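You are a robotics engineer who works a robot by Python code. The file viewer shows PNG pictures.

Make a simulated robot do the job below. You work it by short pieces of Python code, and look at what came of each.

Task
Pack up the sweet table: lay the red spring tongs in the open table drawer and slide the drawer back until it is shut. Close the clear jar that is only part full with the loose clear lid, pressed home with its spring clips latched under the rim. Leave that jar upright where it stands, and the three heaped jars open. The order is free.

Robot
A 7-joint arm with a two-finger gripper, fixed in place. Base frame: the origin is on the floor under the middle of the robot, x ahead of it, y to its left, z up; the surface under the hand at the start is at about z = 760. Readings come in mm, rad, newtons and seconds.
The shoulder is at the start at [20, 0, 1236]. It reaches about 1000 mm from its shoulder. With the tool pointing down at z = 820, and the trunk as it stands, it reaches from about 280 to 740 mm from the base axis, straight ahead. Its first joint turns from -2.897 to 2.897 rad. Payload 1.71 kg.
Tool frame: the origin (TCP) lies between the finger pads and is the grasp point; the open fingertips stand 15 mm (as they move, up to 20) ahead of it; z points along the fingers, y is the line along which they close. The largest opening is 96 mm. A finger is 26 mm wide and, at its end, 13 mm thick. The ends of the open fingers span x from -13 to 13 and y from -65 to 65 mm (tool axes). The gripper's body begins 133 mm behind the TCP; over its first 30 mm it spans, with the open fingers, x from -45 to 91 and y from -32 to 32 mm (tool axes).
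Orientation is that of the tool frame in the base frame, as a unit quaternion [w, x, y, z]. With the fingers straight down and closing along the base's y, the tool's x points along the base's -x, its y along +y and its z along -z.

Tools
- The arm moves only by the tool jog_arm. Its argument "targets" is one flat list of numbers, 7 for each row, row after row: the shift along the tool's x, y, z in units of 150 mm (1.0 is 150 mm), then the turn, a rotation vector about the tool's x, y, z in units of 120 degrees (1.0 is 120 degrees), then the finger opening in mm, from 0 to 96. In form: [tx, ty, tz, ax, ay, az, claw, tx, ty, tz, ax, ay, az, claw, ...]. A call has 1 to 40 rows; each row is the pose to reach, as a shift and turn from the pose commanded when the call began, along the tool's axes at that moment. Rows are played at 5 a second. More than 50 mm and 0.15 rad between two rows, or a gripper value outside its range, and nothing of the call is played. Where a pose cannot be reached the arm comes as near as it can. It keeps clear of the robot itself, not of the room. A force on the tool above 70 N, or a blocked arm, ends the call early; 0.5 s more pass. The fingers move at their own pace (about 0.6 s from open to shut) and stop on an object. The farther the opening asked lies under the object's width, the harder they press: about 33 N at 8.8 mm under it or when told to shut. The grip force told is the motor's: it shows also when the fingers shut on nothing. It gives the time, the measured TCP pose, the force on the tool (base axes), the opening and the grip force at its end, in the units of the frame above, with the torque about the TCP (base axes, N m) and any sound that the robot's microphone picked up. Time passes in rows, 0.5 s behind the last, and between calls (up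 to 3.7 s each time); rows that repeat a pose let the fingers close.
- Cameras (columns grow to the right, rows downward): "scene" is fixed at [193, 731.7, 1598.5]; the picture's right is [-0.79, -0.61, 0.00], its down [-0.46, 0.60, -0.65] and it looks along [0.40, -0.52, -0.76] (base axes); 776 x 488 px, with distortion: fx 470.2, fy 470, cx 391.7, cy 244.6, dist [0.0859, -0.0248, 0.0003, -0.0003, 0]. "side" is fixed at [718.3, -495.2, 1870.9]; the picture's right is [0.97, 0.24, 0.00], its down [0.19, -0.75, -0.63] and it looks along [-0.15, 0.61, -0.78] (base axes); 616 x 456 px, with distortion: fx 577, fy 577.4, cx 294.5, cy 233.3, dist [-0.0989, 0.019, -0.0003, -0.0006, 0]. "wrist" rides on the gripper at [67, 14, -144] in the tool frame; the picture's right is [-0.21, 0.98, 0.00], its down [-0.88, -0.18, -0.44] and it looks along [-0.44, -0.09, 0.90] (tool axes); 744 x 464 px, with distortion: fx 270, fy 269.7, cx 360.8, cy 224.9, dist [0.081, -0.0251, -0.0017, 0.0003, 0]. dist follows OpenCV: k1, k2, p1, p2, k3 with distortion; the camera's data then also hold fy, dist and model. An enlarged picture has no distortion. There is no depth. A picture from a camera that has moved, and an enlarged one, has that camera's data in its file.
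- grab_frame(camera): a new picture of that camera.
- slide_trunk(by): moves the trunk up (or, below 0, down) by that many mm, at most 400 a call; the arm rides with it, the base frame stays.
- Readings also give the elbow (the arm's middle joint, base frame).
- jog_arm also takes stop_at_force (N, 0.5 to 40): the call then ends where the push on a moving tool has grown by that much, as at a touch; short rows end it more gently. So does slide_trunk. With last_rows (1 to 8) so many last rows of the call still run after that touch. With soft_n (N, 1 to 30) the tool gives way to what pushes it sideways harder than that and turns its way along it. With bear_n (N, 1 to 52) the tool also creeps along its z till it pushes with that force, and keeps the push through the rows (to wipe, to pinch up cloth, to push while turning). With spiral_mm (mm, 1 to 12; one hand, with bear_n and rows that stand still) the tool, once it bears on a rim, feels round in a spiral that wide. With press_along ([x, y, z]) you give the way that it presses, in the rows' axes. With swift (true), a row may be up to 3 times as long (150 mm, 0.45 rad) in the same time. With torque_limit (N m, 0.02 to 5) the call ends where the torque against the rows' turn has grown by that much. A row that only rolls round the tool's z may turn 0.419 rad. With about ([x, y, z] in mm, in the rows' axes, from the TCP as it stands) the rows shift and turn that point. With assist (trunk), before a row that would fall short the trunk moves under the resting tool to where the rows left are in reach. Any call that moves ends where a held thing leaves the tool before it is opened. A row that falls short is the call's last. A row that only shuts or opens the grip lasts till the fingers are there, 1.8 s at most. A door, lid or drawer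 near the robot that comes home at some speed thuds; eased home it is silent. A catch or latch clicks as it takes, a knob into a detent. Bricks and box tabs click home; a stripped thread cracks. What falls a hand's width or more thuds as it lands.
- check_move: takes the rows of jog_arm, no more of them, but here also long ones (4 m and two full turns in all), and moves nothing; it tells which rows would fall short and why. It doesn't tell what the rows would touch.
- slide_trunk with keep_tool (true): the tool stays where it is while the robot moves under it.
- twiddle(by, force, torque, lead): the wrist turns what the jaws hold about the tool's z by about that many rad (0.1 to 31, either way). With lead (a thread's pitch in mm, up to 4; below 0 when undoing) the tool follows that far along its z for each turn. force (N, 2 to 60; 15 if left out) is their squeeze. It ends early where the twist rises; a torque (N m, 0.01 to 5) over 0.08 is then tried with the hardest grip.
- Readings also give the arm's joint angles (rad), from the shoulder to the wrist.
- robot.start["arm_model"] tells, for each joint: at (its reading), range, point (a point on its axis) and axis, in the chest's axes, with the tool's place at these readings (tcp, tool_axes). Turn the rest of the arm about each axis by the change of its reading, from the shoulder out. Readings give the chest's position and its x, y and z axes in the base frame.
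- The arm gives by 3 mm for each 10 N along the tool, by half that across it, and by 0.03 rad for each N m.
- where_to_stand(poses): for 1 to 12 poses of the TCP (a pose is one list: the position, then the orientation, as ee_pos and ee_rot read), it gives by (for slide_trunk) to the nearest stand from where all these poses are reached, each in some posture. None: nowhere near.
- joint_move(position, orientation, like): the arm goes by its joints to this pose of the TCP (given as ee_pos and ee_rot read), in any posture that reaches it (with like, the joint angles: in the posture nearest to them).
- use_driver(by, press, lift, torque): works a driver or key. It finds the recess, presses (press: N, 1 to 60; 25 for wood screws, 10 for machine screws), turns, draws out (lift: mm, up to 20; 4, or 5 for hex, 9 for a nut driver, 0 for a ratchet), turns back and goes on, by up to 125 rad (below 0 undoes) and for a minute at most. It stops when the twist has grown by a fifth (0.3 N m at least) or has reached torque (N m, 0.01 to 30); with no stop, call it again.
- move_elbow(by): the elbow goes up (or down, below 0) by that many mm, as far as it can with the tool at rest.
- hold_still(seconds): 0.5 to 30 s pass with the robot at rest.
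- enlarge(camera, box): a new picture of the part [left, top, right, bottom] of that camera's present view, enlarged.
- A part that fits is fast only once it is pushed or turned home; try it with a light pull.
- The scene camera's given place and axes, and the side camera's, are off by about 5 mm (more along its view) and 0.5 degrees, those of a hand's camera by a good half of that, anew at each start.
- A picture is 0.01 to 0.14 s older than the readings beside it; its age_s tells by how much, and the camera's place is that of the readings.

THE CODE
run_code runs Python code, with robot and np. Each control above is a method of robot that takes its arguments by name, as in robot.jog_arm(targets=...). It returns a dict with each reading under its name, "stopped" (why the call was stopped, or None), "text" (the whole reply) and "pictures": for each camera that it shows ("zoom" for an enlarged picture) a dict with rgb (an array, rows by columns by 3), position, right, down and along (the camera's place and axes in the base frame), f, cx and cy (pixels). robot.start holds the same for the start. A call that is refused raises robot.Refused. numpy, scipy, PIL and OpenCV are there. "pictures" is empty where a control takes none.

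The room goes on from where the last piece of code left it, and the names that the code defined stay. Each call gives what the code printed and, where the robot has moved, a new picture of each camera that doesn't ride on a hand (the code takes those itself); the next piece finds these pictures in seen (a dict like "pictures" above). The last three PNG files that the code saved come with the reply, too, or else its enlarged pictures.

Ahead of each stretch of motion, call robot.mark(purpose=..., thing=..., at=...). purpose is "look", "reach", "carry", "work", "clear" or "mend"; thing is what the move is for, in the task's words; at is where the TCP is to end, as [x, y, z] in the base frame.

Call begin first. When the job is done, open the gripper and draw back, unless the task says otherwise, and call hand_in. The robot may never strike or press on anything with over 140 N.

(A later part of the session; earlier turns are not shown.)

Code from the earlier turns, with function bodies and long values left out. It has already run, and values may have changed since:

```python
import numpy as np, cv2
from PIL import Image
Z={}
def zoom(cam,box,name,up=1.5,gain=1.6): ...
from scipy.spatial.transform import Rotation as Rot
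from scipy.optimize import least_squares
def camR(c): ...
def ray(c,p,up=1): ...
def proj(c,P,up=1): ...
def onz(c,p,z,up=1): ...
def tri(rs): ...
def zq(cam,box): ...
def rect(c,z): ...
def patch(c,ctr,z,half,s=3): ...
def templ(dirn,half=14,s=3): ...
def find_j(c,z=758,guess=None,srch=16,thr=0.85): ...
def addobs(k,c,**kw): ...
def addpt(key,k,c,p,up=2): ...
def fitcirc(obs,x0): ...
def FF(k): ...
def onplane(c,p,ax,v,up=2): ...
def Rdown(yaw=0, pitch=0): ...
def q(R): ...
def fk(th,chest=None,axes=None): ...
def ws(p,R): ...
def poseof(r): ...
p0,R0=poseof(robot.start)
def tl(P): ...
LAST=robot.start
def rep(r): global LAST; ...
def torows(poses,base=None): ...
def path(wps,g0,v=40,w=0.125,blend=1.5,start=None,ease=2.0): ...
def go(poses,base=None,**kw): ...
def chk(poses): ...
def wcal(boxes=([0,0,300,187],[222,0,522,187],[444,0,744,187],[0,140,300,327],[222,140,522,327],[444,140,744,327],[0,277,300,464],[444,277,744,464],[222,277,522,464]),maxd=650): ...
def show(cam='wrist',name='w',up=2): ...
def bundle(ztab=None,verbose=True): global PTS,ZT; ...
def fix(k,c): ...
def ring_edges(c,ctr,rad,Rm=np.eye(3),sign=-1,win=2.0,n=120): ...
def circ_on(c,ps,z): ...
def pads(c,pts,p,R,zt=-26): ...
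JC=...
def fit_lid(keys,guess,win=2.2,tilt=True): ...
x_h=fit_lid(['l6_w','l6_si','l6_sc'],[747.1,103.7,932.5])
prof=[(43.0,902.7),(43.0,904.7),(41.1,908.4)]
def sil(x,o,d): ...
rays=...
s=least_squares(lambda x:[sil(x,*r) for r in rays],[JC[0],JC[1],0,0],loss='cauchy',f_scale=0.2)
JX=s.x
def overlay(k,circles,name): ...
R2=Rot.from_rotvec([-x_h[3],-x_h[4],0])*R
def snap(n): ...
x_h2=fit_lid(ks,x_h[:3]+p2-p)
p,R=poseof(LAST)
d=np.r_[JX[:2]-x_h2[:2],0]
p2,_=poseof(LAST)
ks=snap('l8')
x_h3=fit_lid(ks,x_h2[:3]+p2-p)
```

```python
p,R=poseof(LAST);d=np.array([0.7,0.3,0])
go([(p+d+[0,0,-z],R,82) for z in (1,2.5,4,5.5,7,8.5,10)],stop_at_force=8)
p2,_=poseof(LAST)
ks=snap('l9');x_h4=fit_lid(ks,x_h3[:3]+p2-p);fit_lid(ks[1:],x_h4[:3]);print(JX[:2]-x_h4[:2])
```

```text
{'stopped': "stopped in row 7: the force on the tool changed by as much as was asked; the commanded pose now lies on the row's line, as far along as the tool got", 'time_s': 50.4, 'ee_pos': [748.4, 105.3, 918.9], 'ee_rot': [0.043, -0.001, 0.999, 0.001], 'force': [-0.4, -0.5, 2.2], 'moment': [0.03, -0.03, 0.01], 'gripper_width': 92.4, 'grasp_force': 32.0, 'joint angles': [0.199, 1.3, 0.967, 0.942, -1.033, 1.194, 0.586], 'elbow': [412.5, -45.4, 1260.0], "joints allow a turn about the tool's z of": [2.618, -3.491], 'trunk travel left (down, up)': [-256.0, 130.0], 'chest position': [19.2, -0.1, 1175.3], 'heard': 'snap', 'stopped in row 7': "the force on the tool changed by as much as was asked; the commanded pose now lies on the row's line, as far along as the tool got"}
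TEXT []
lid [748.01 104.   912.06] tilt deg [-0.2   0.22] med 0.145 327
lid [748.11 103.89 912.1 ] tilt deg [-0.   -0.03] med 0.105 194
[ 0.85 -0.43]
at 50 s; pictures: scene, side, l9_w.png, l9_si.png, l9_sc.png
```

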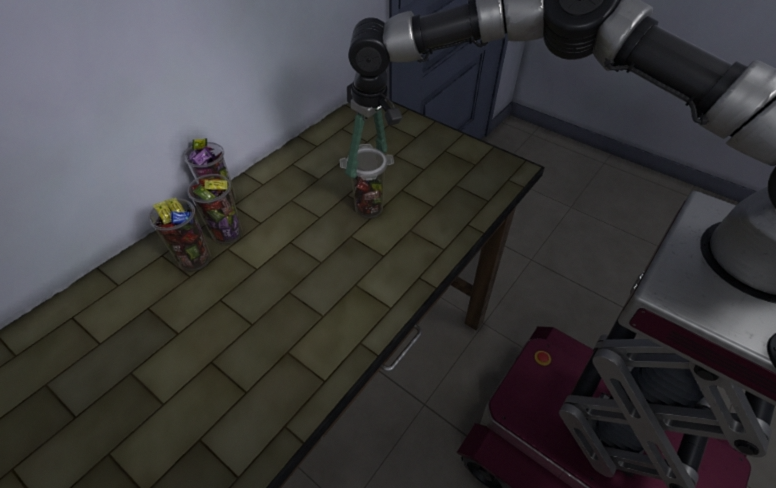

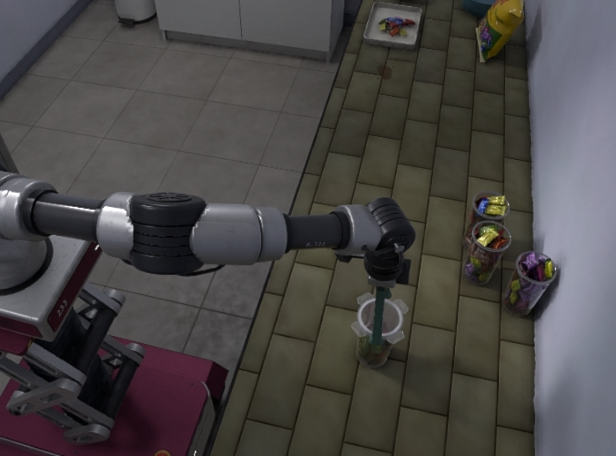

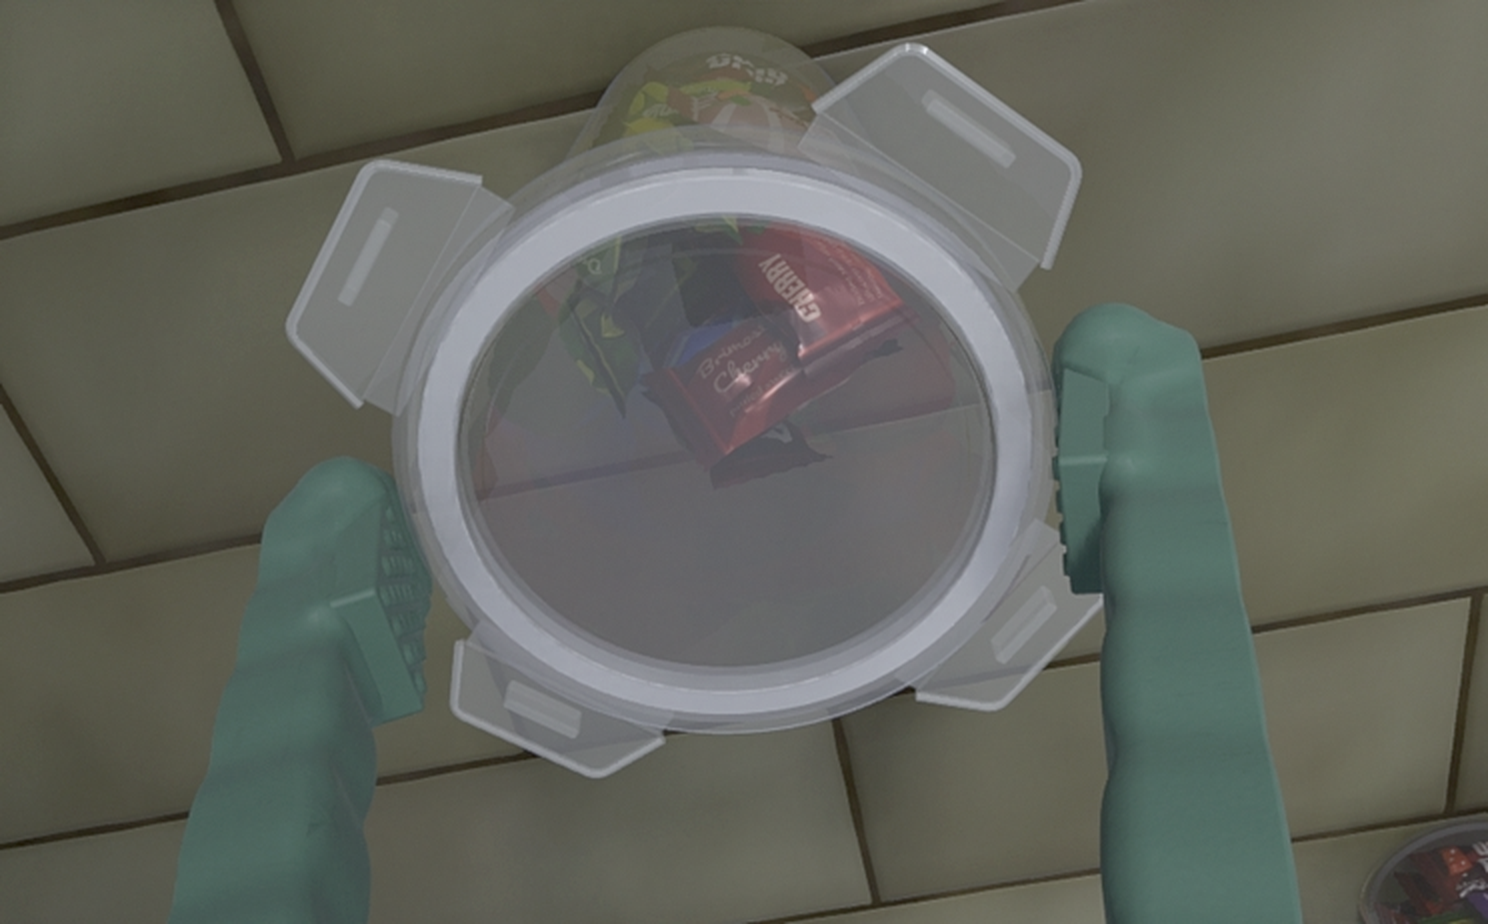

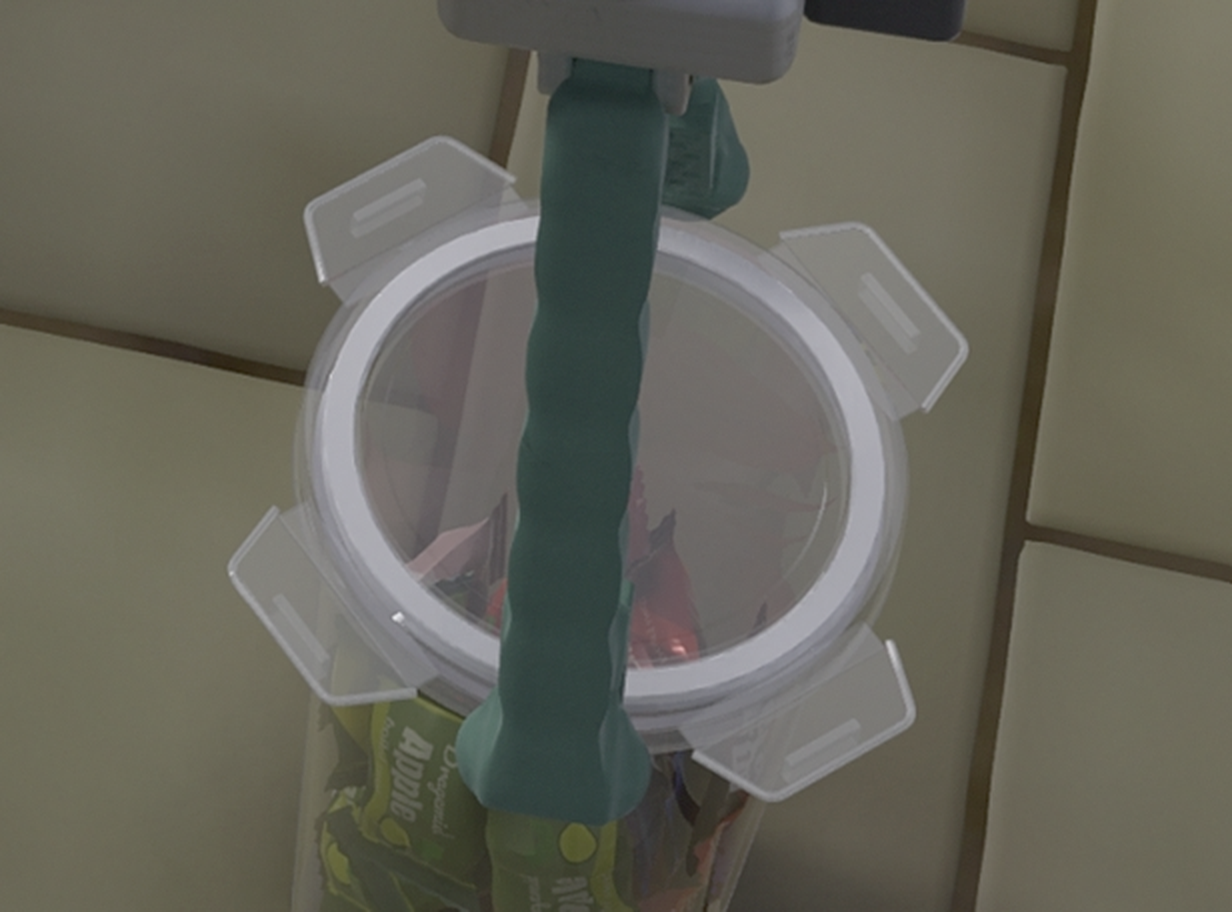

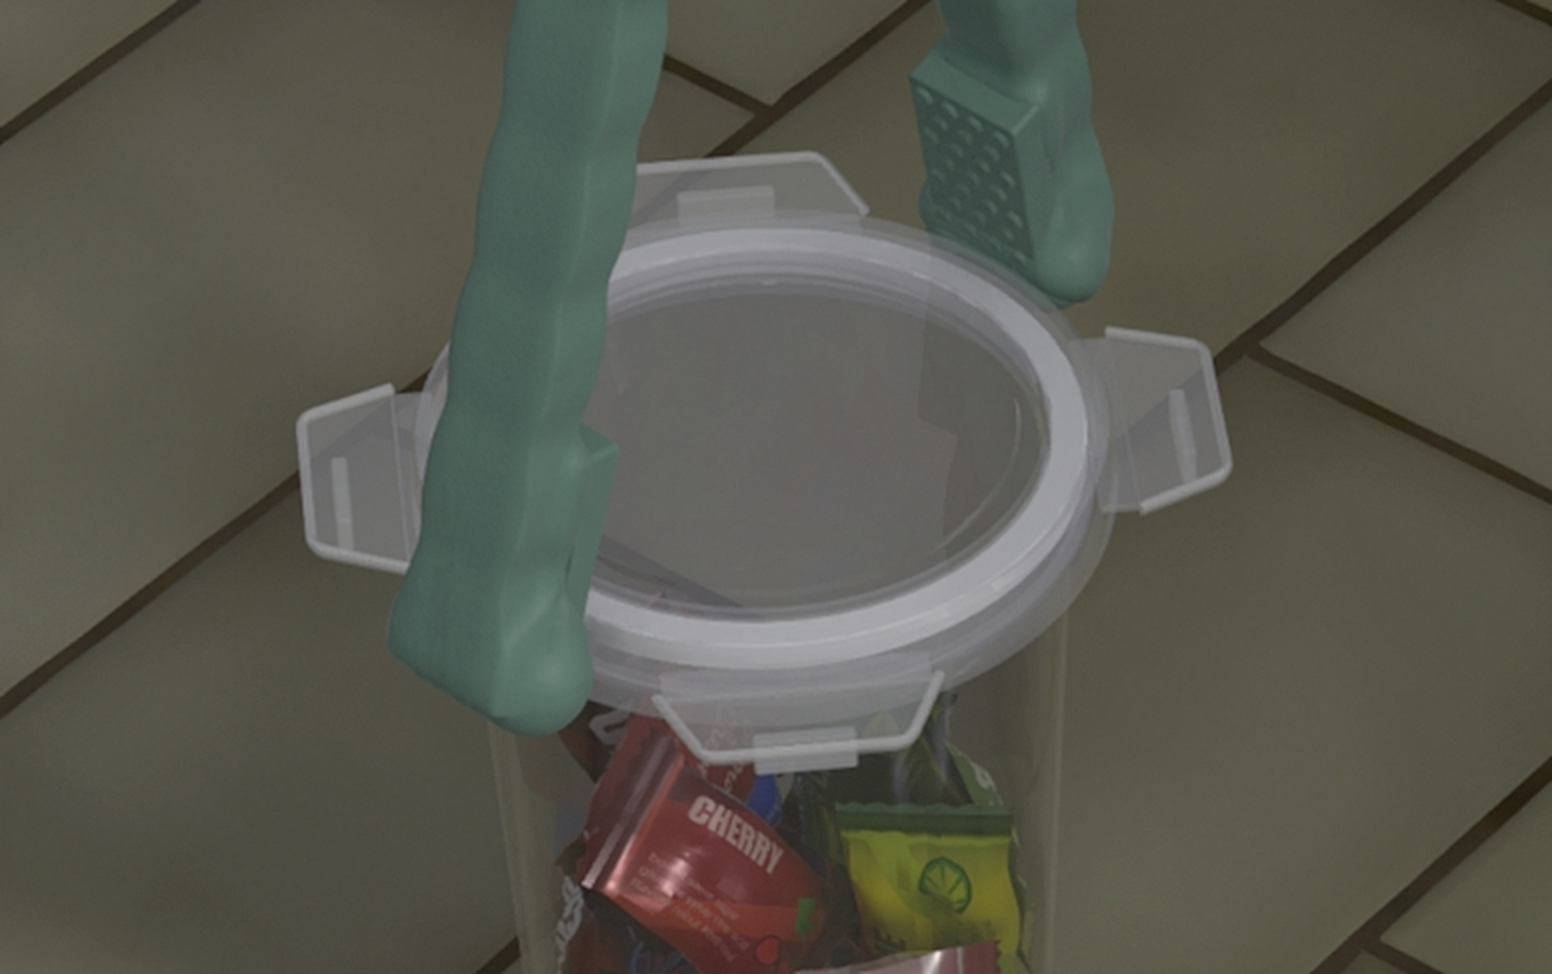

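```python
p,R=poseof(LAST)
robot.mark(purpose='work',thing='loose clear lid',at=[float(p[0]),float(p[1]),float(p[2]-1)])
go([(p+[0,0,-z],R,82) for z in (2,4,5.5,7,8.5,10)],stop_at_force=20)
p2,_=poseof(LAST)
ks=snap('l10');x_h5=fit_lid(ks,x_h4[:3]);fit_lid(ks[1:],x_h5[:3]);print(JX[:2]-x_h5[:2])
```

```text
{'stopped': None, 'time_s': 51.8, 'ee_pos': [748.4, 104.8, 918.7], 'ee_rot': [0.044, -0.001, 0.999, 0.002], 'force': [-0.8, 0.0, 18.9], 'moment': [0.07, 0.1, 0.0], 'gripper_width': 92.4, 'grasp_force': 31.8, 'joint angles': [0.197, 1.304, 0.965, 0.937, -1.03, 1.192, 0.583], 'elbow': [411.6, -48.4, 1259.7], "joints allow a turn about the tool's z of": [2.618, -3.491], 'trunk travel left (down, up)': [-256.0, 130.0], 'chest position': [17.7, -0.8, 1175.3]}
TEXT []
lid [748.38 103.62 911.98] tilt deg [ 0.1  -0.17] med 0.101 325
lid [748.27 103.57 911.95] tilt deg [ 0.06 -0.02] med 0.138 192
[ 0.48 -0.05]
at 52 s; pictures: scene, side, l10_w.png, l10_si.png, l10_sc.png
```

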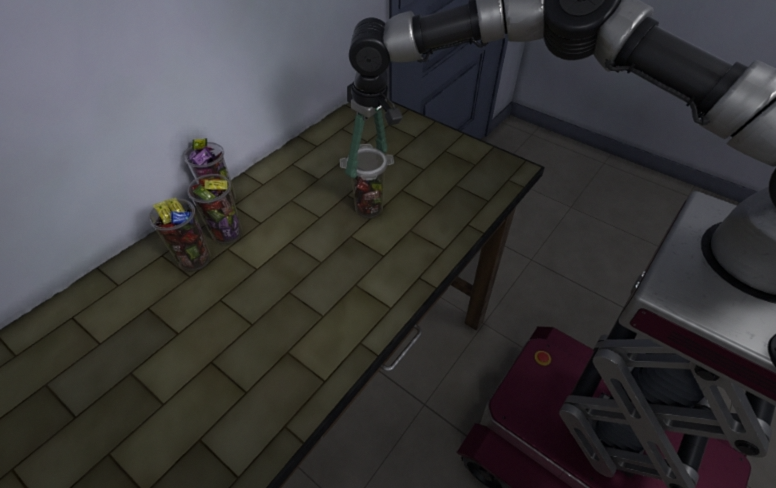

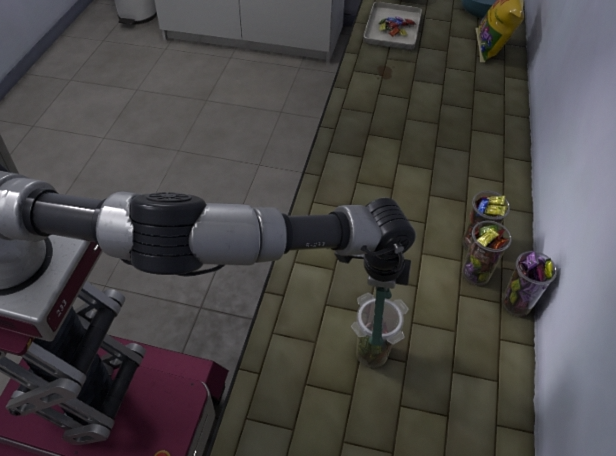

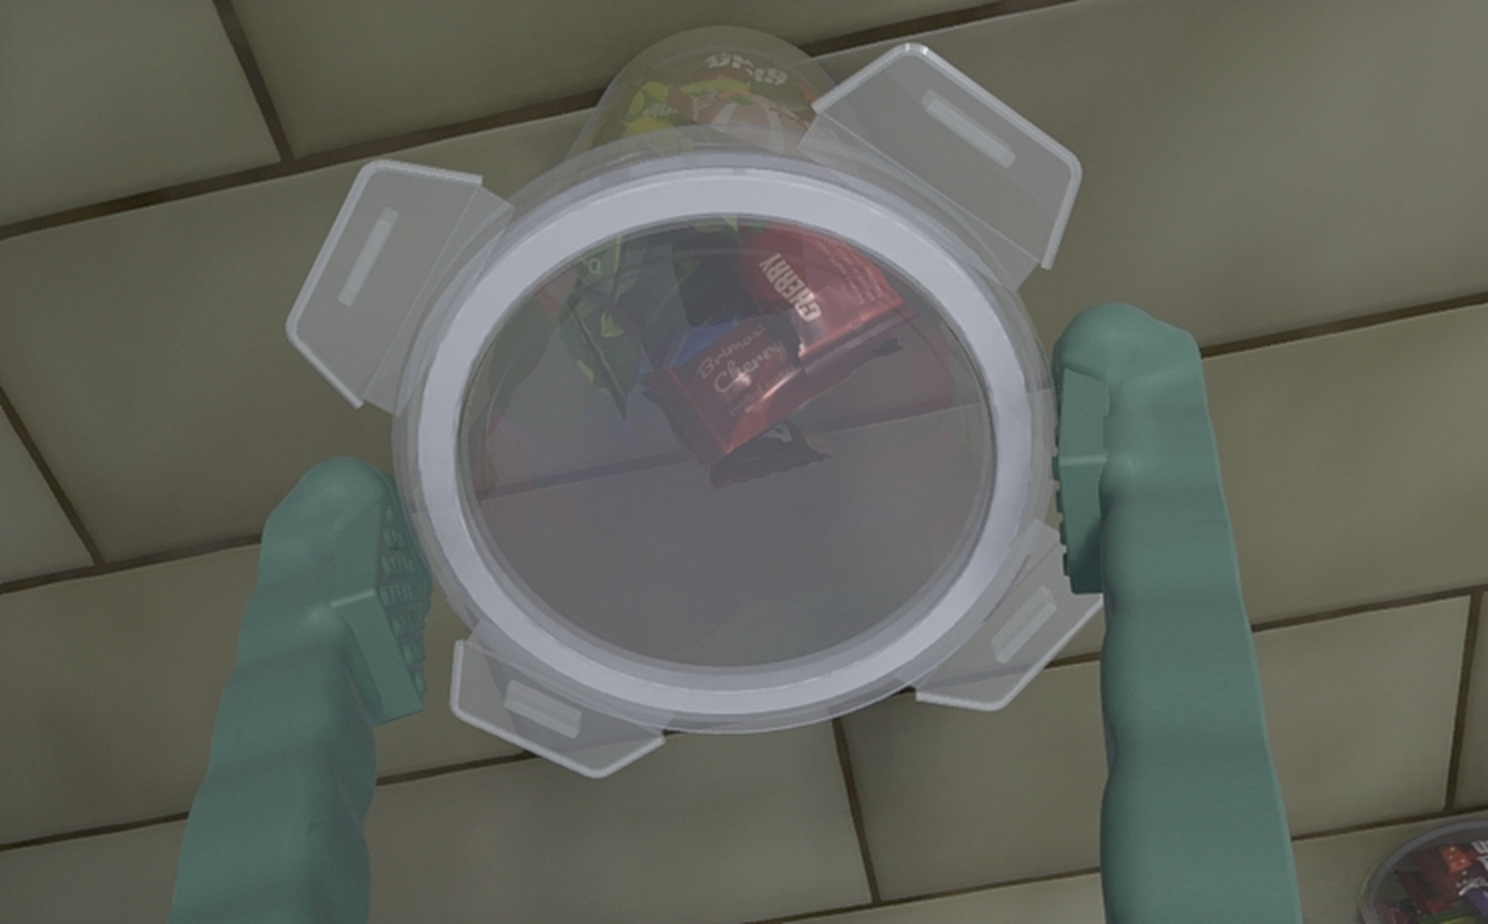

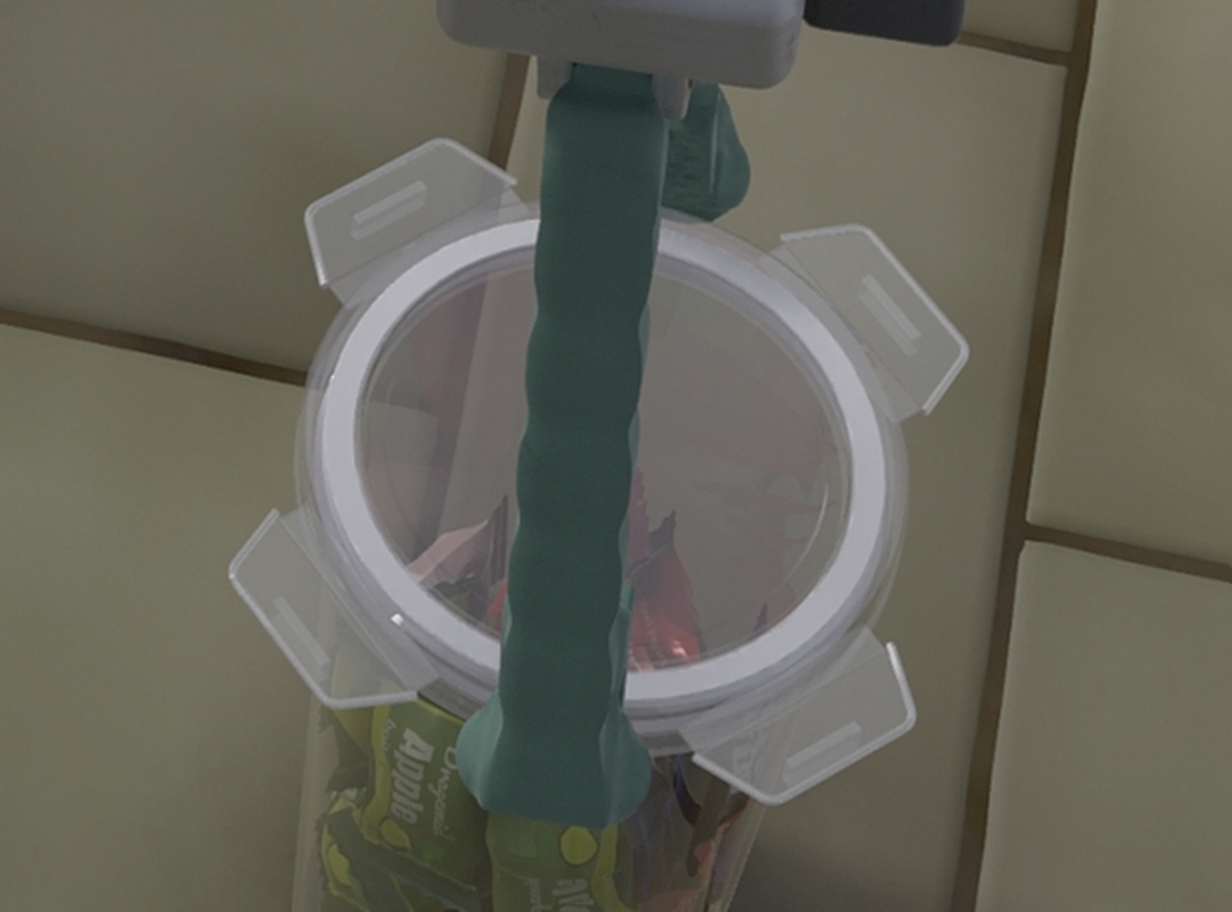

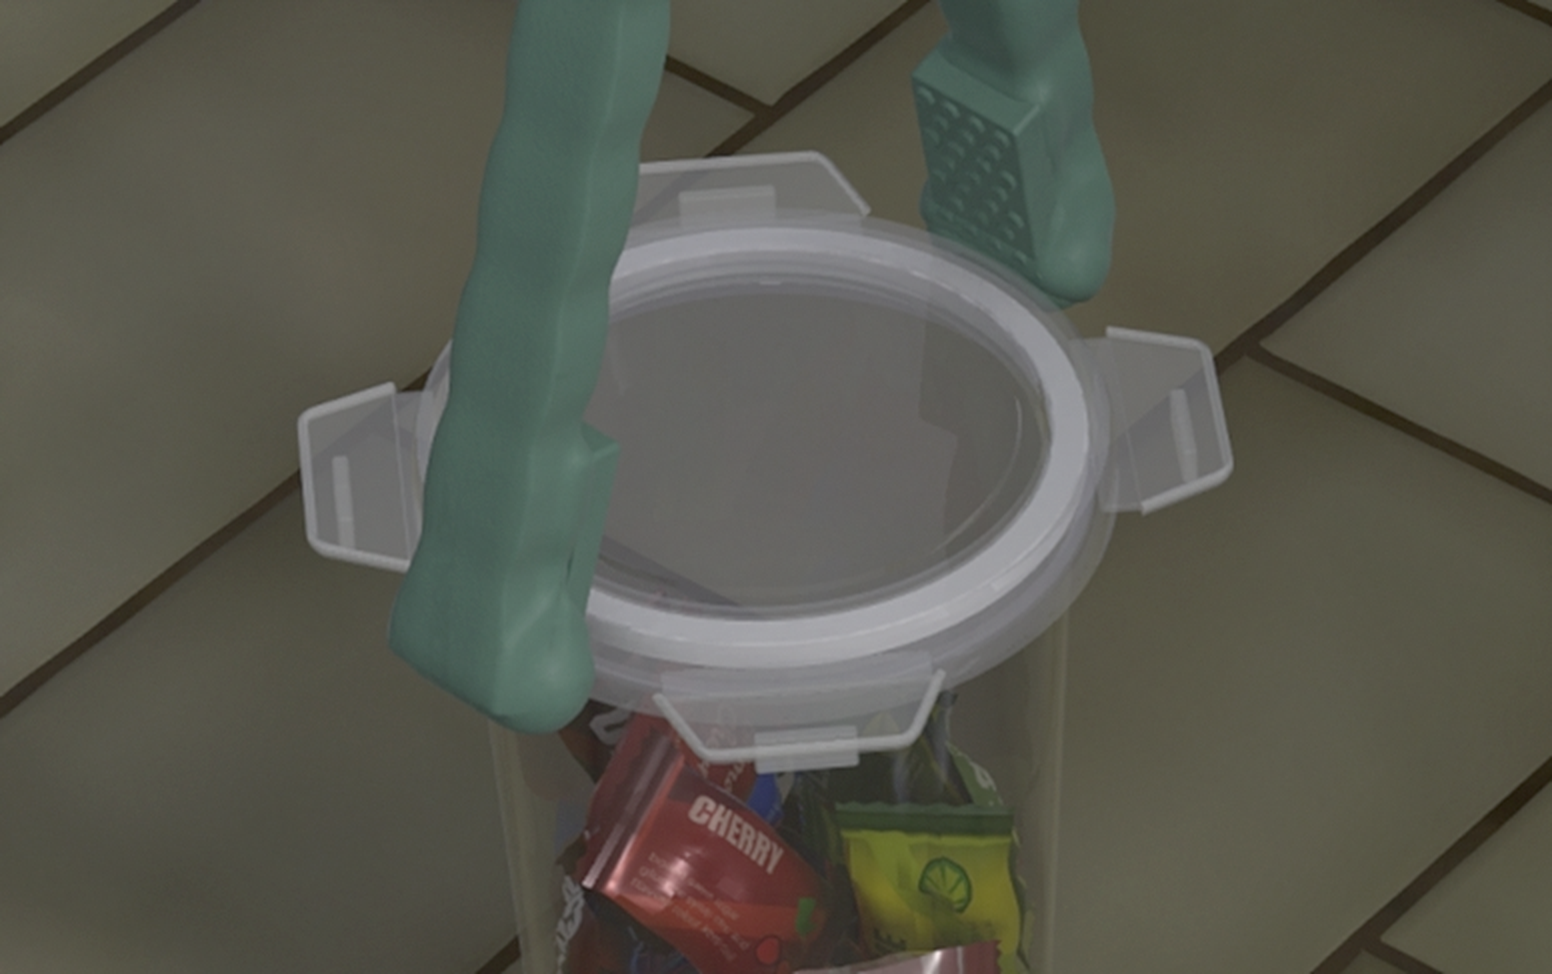

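```python
pm,R=poseof(LAST);base=(np.array([748.4,105.0,908.0]),R)
C=np.array([748.4,104.7,0])
Ra=Rdown(45,5)
robot.mark(purpose='reach',thing='spring clips of the lid',at=[748.4,104.4,930.])
ps=[(C+[0,0,914],R,82),(C+[0,0,918],R,82),(C+[0,0,918],R,96),(C+[0,0,924],R,96),(C+[0,0,932],R,96)]
ps+=[(C+[0,-0.3*f,z],Rdown(45*f,5),96) for f,z in ((0.08,935),(0.24,936),(0.42,936),(0.6,936),(0.78,935),(0.93,933),(1,931))]
print(robot.check_move(targets=torows(ps,base))['text'])
go(ps,base)
ks=snap('l11');x6=fit_lid(ks,x_h5[:3]);fit_lid(ks[1:],x6[:3]);
```

```text
every row is in reach
{'stopped': None, 'time_s': 54.8, 'ee_pos': [748.9, 104.3, 930.5], 'ee_rot': [0.035, -0.383, 0.923, 0.018], 'force': [0.1, 1.0, -0.5], 'moment': [0.01, 0.0, -0.03], 'gripper_width': 95.9, 'grasp_force': 0.0, 'joint angles': [0.227, 1.337, 1.077, 0.89, -1.052, 1.267, -0.241], 'elbow': [412.9, -57.2, 1251.5], "joints allow a turn about the tool's z of": [3.491, -2.618], 'trunk travel left (down, up)': [-256.0, 130.0], 'chest position': [19.2, 0.4, 1175.0]}
TEXT []
lid [748.24 103.53 912.13] tilt deg [0.05 0.45] med 0.244 270
lid [747.97 103.65 912.14] tilt deg [-0.05  0.15] med 0.144 188
at 55 s; pictures: scene, side, l11_w.png, l11_si.png, l11_sc.png
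```

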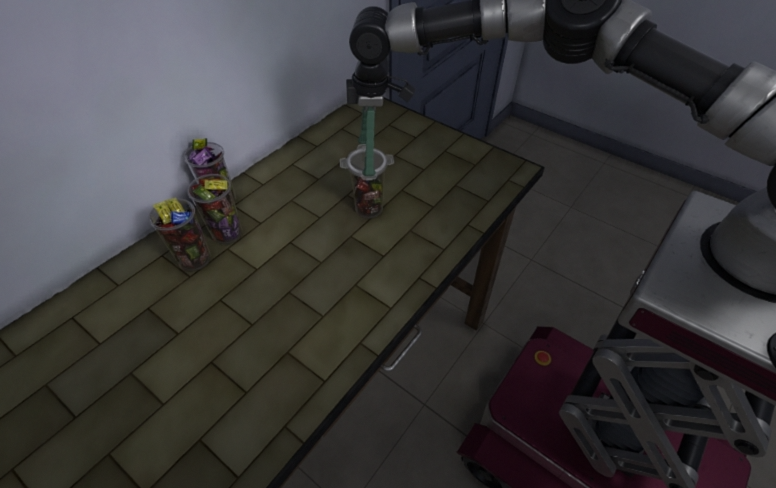

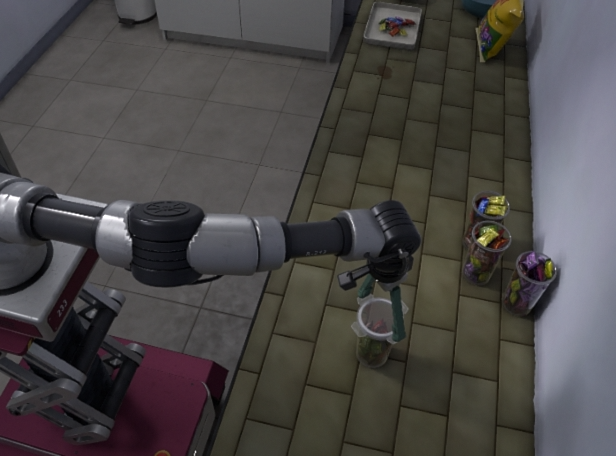

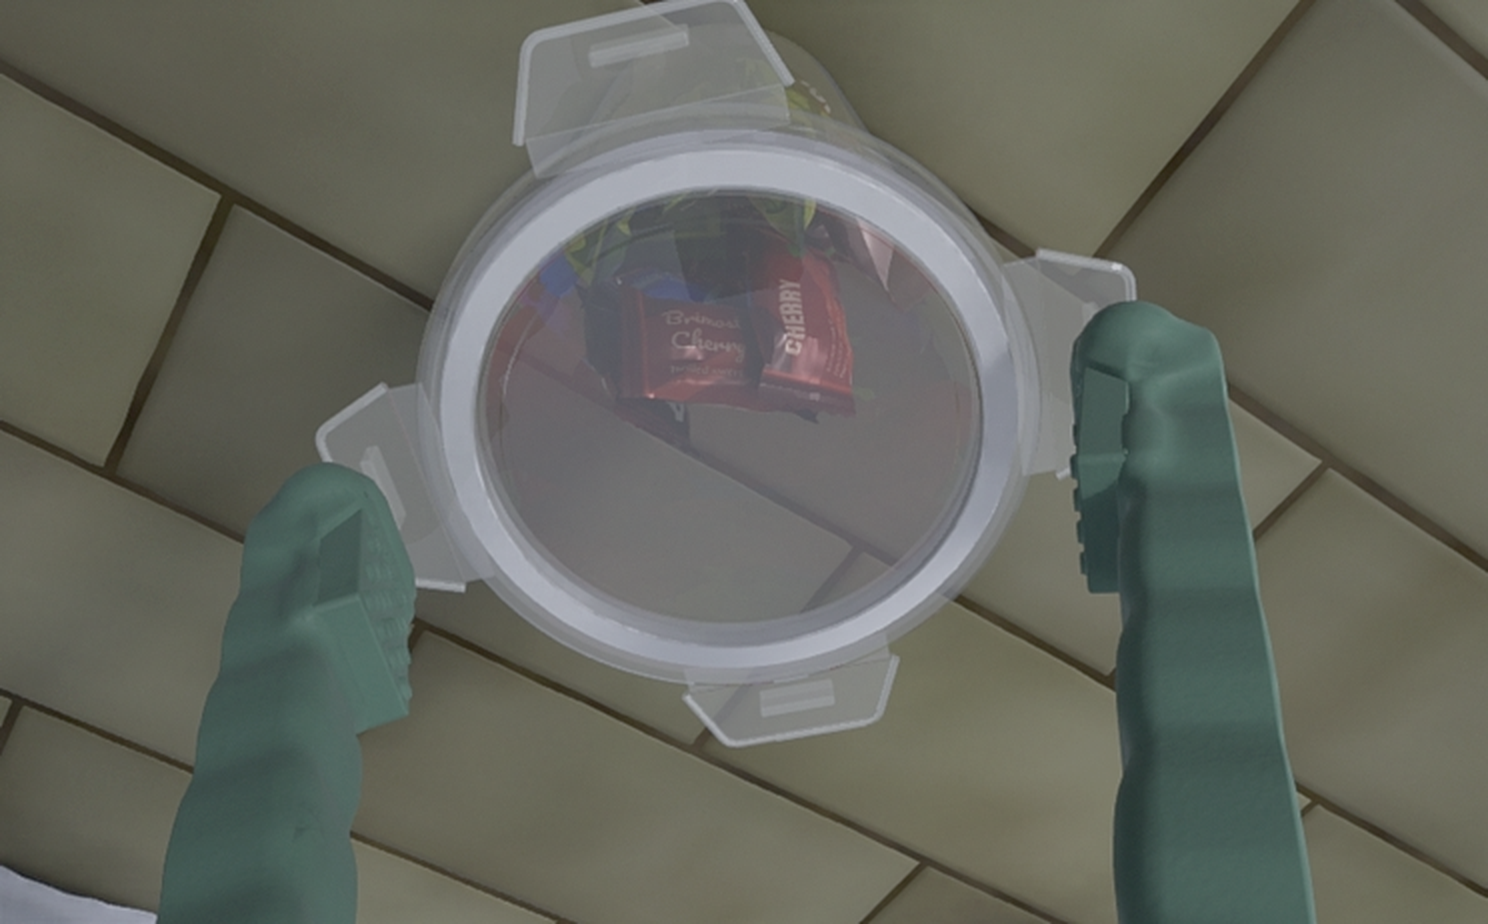

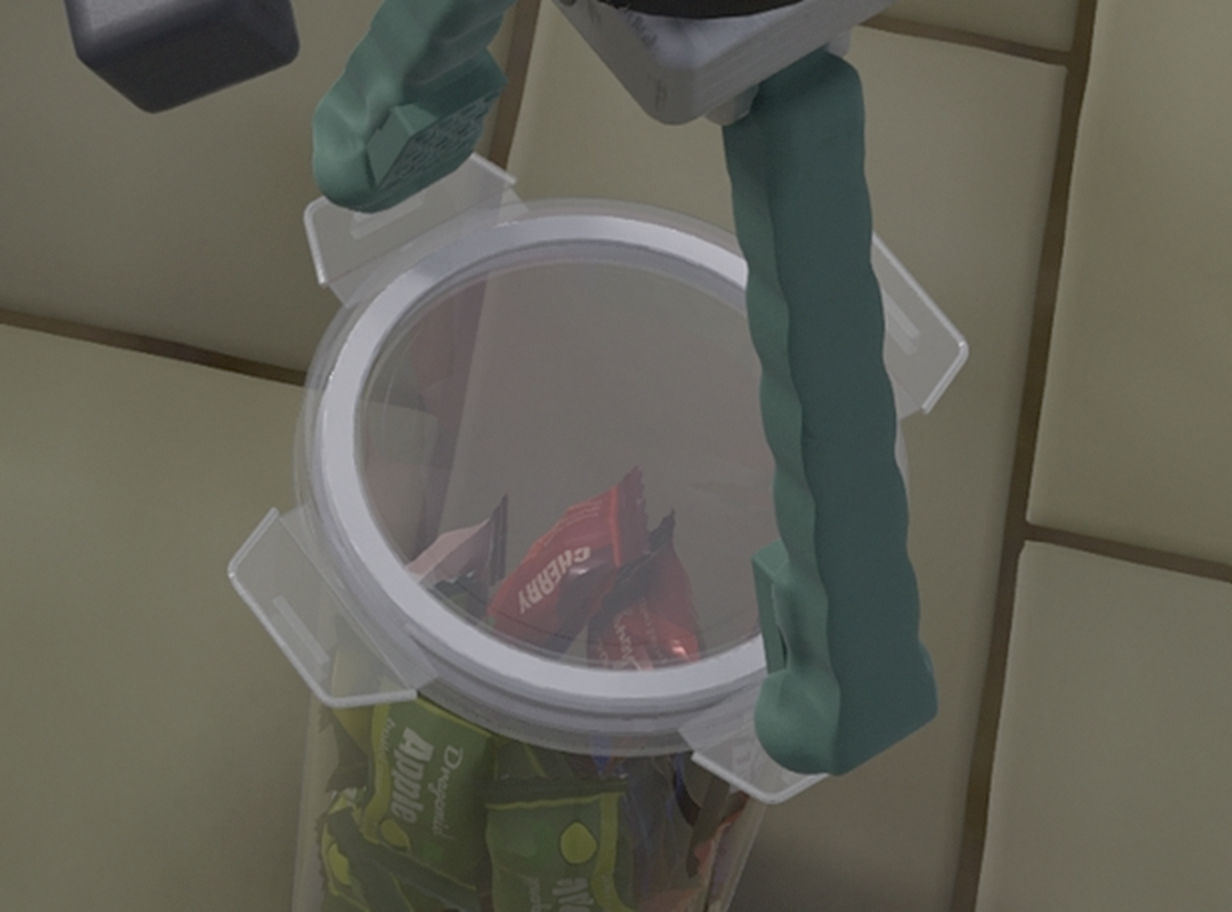

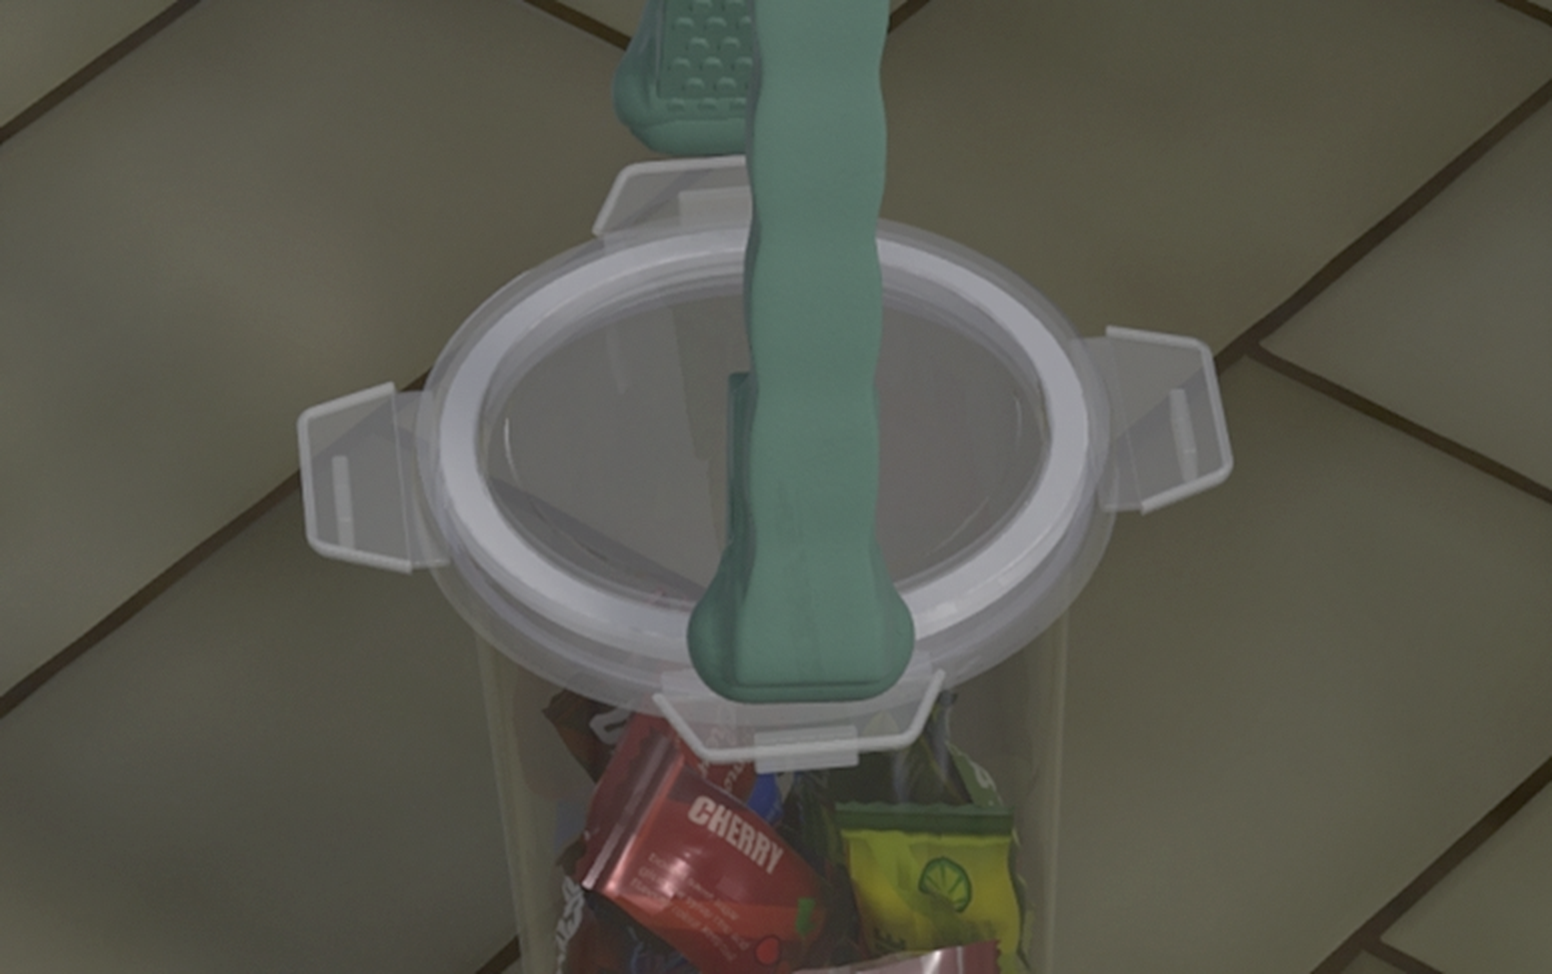

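```python
def lid_in_cam(k,zl=912.05,ctr=(748.2,103.6)):
    c=FF(k);l=circ_on(c,ring_edges(c,np.array([ctr[0],ctr[1],zl]),42.1),zl)
    return (np.array([l[0][0],l[0][1],zl])-c['position'])@camR(c),l
Rct=R0.inv().as_matrix()@camR(FF('lid_w'))
ref=Rct@lid_in_cam('l10_w')[0];now=Rct@lid_in_cam('l11_w')[0];print(ref,now,now-ref)
p,R=poseof(LAST);d=R.apply([0,(now-ref)[1],0])*0.7;print(d)
robot.mark(purpose='work',thing='spring clips of the lid',at=[float(p[0]+d[0]),float(p[1]+d[1]),913.])
go([(p+d+[0,0,-z],R,96) for z in (2,4,6,8,10,12,14,16,17.5)],stop_at_force=14)
ks=snap('l12');
```

```text
[-67.88 -17.39 149.71] [-67.87 -17.09 163.06] [ 0.02  0.3  13.34]
[-0.15  0.15  0.  ]
{'stopped': None, 'time_s': 57.0, 'ee_pos': [749.6, 104.7, 919.2], 'ee_rot': [0.036, -0.382, 0.923, 0.018], 'force': [-1.8, 0.3, 10.7], 'moment': [0.05, 0.14, -0.01], 'gripper_width': 97.0, 'grasp_force': 0.3, 'joint angles': [0.222, 1.353, 1.066, 0.878, -1.052, 1.255, -0.246], 'elbow': [415.1, -53.3, 1246.2], "joints allow a turn about the tool's z of": [3.491, -2.618], 'trunk travel left (down, up)': [-256.0, 130.0], 'chest position': [18.9, -0.2, 1174.7]}
TEXT []
at 57 s; pictures: scene, side, l12_w.png, l12_si.png, l12_sc.png
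```

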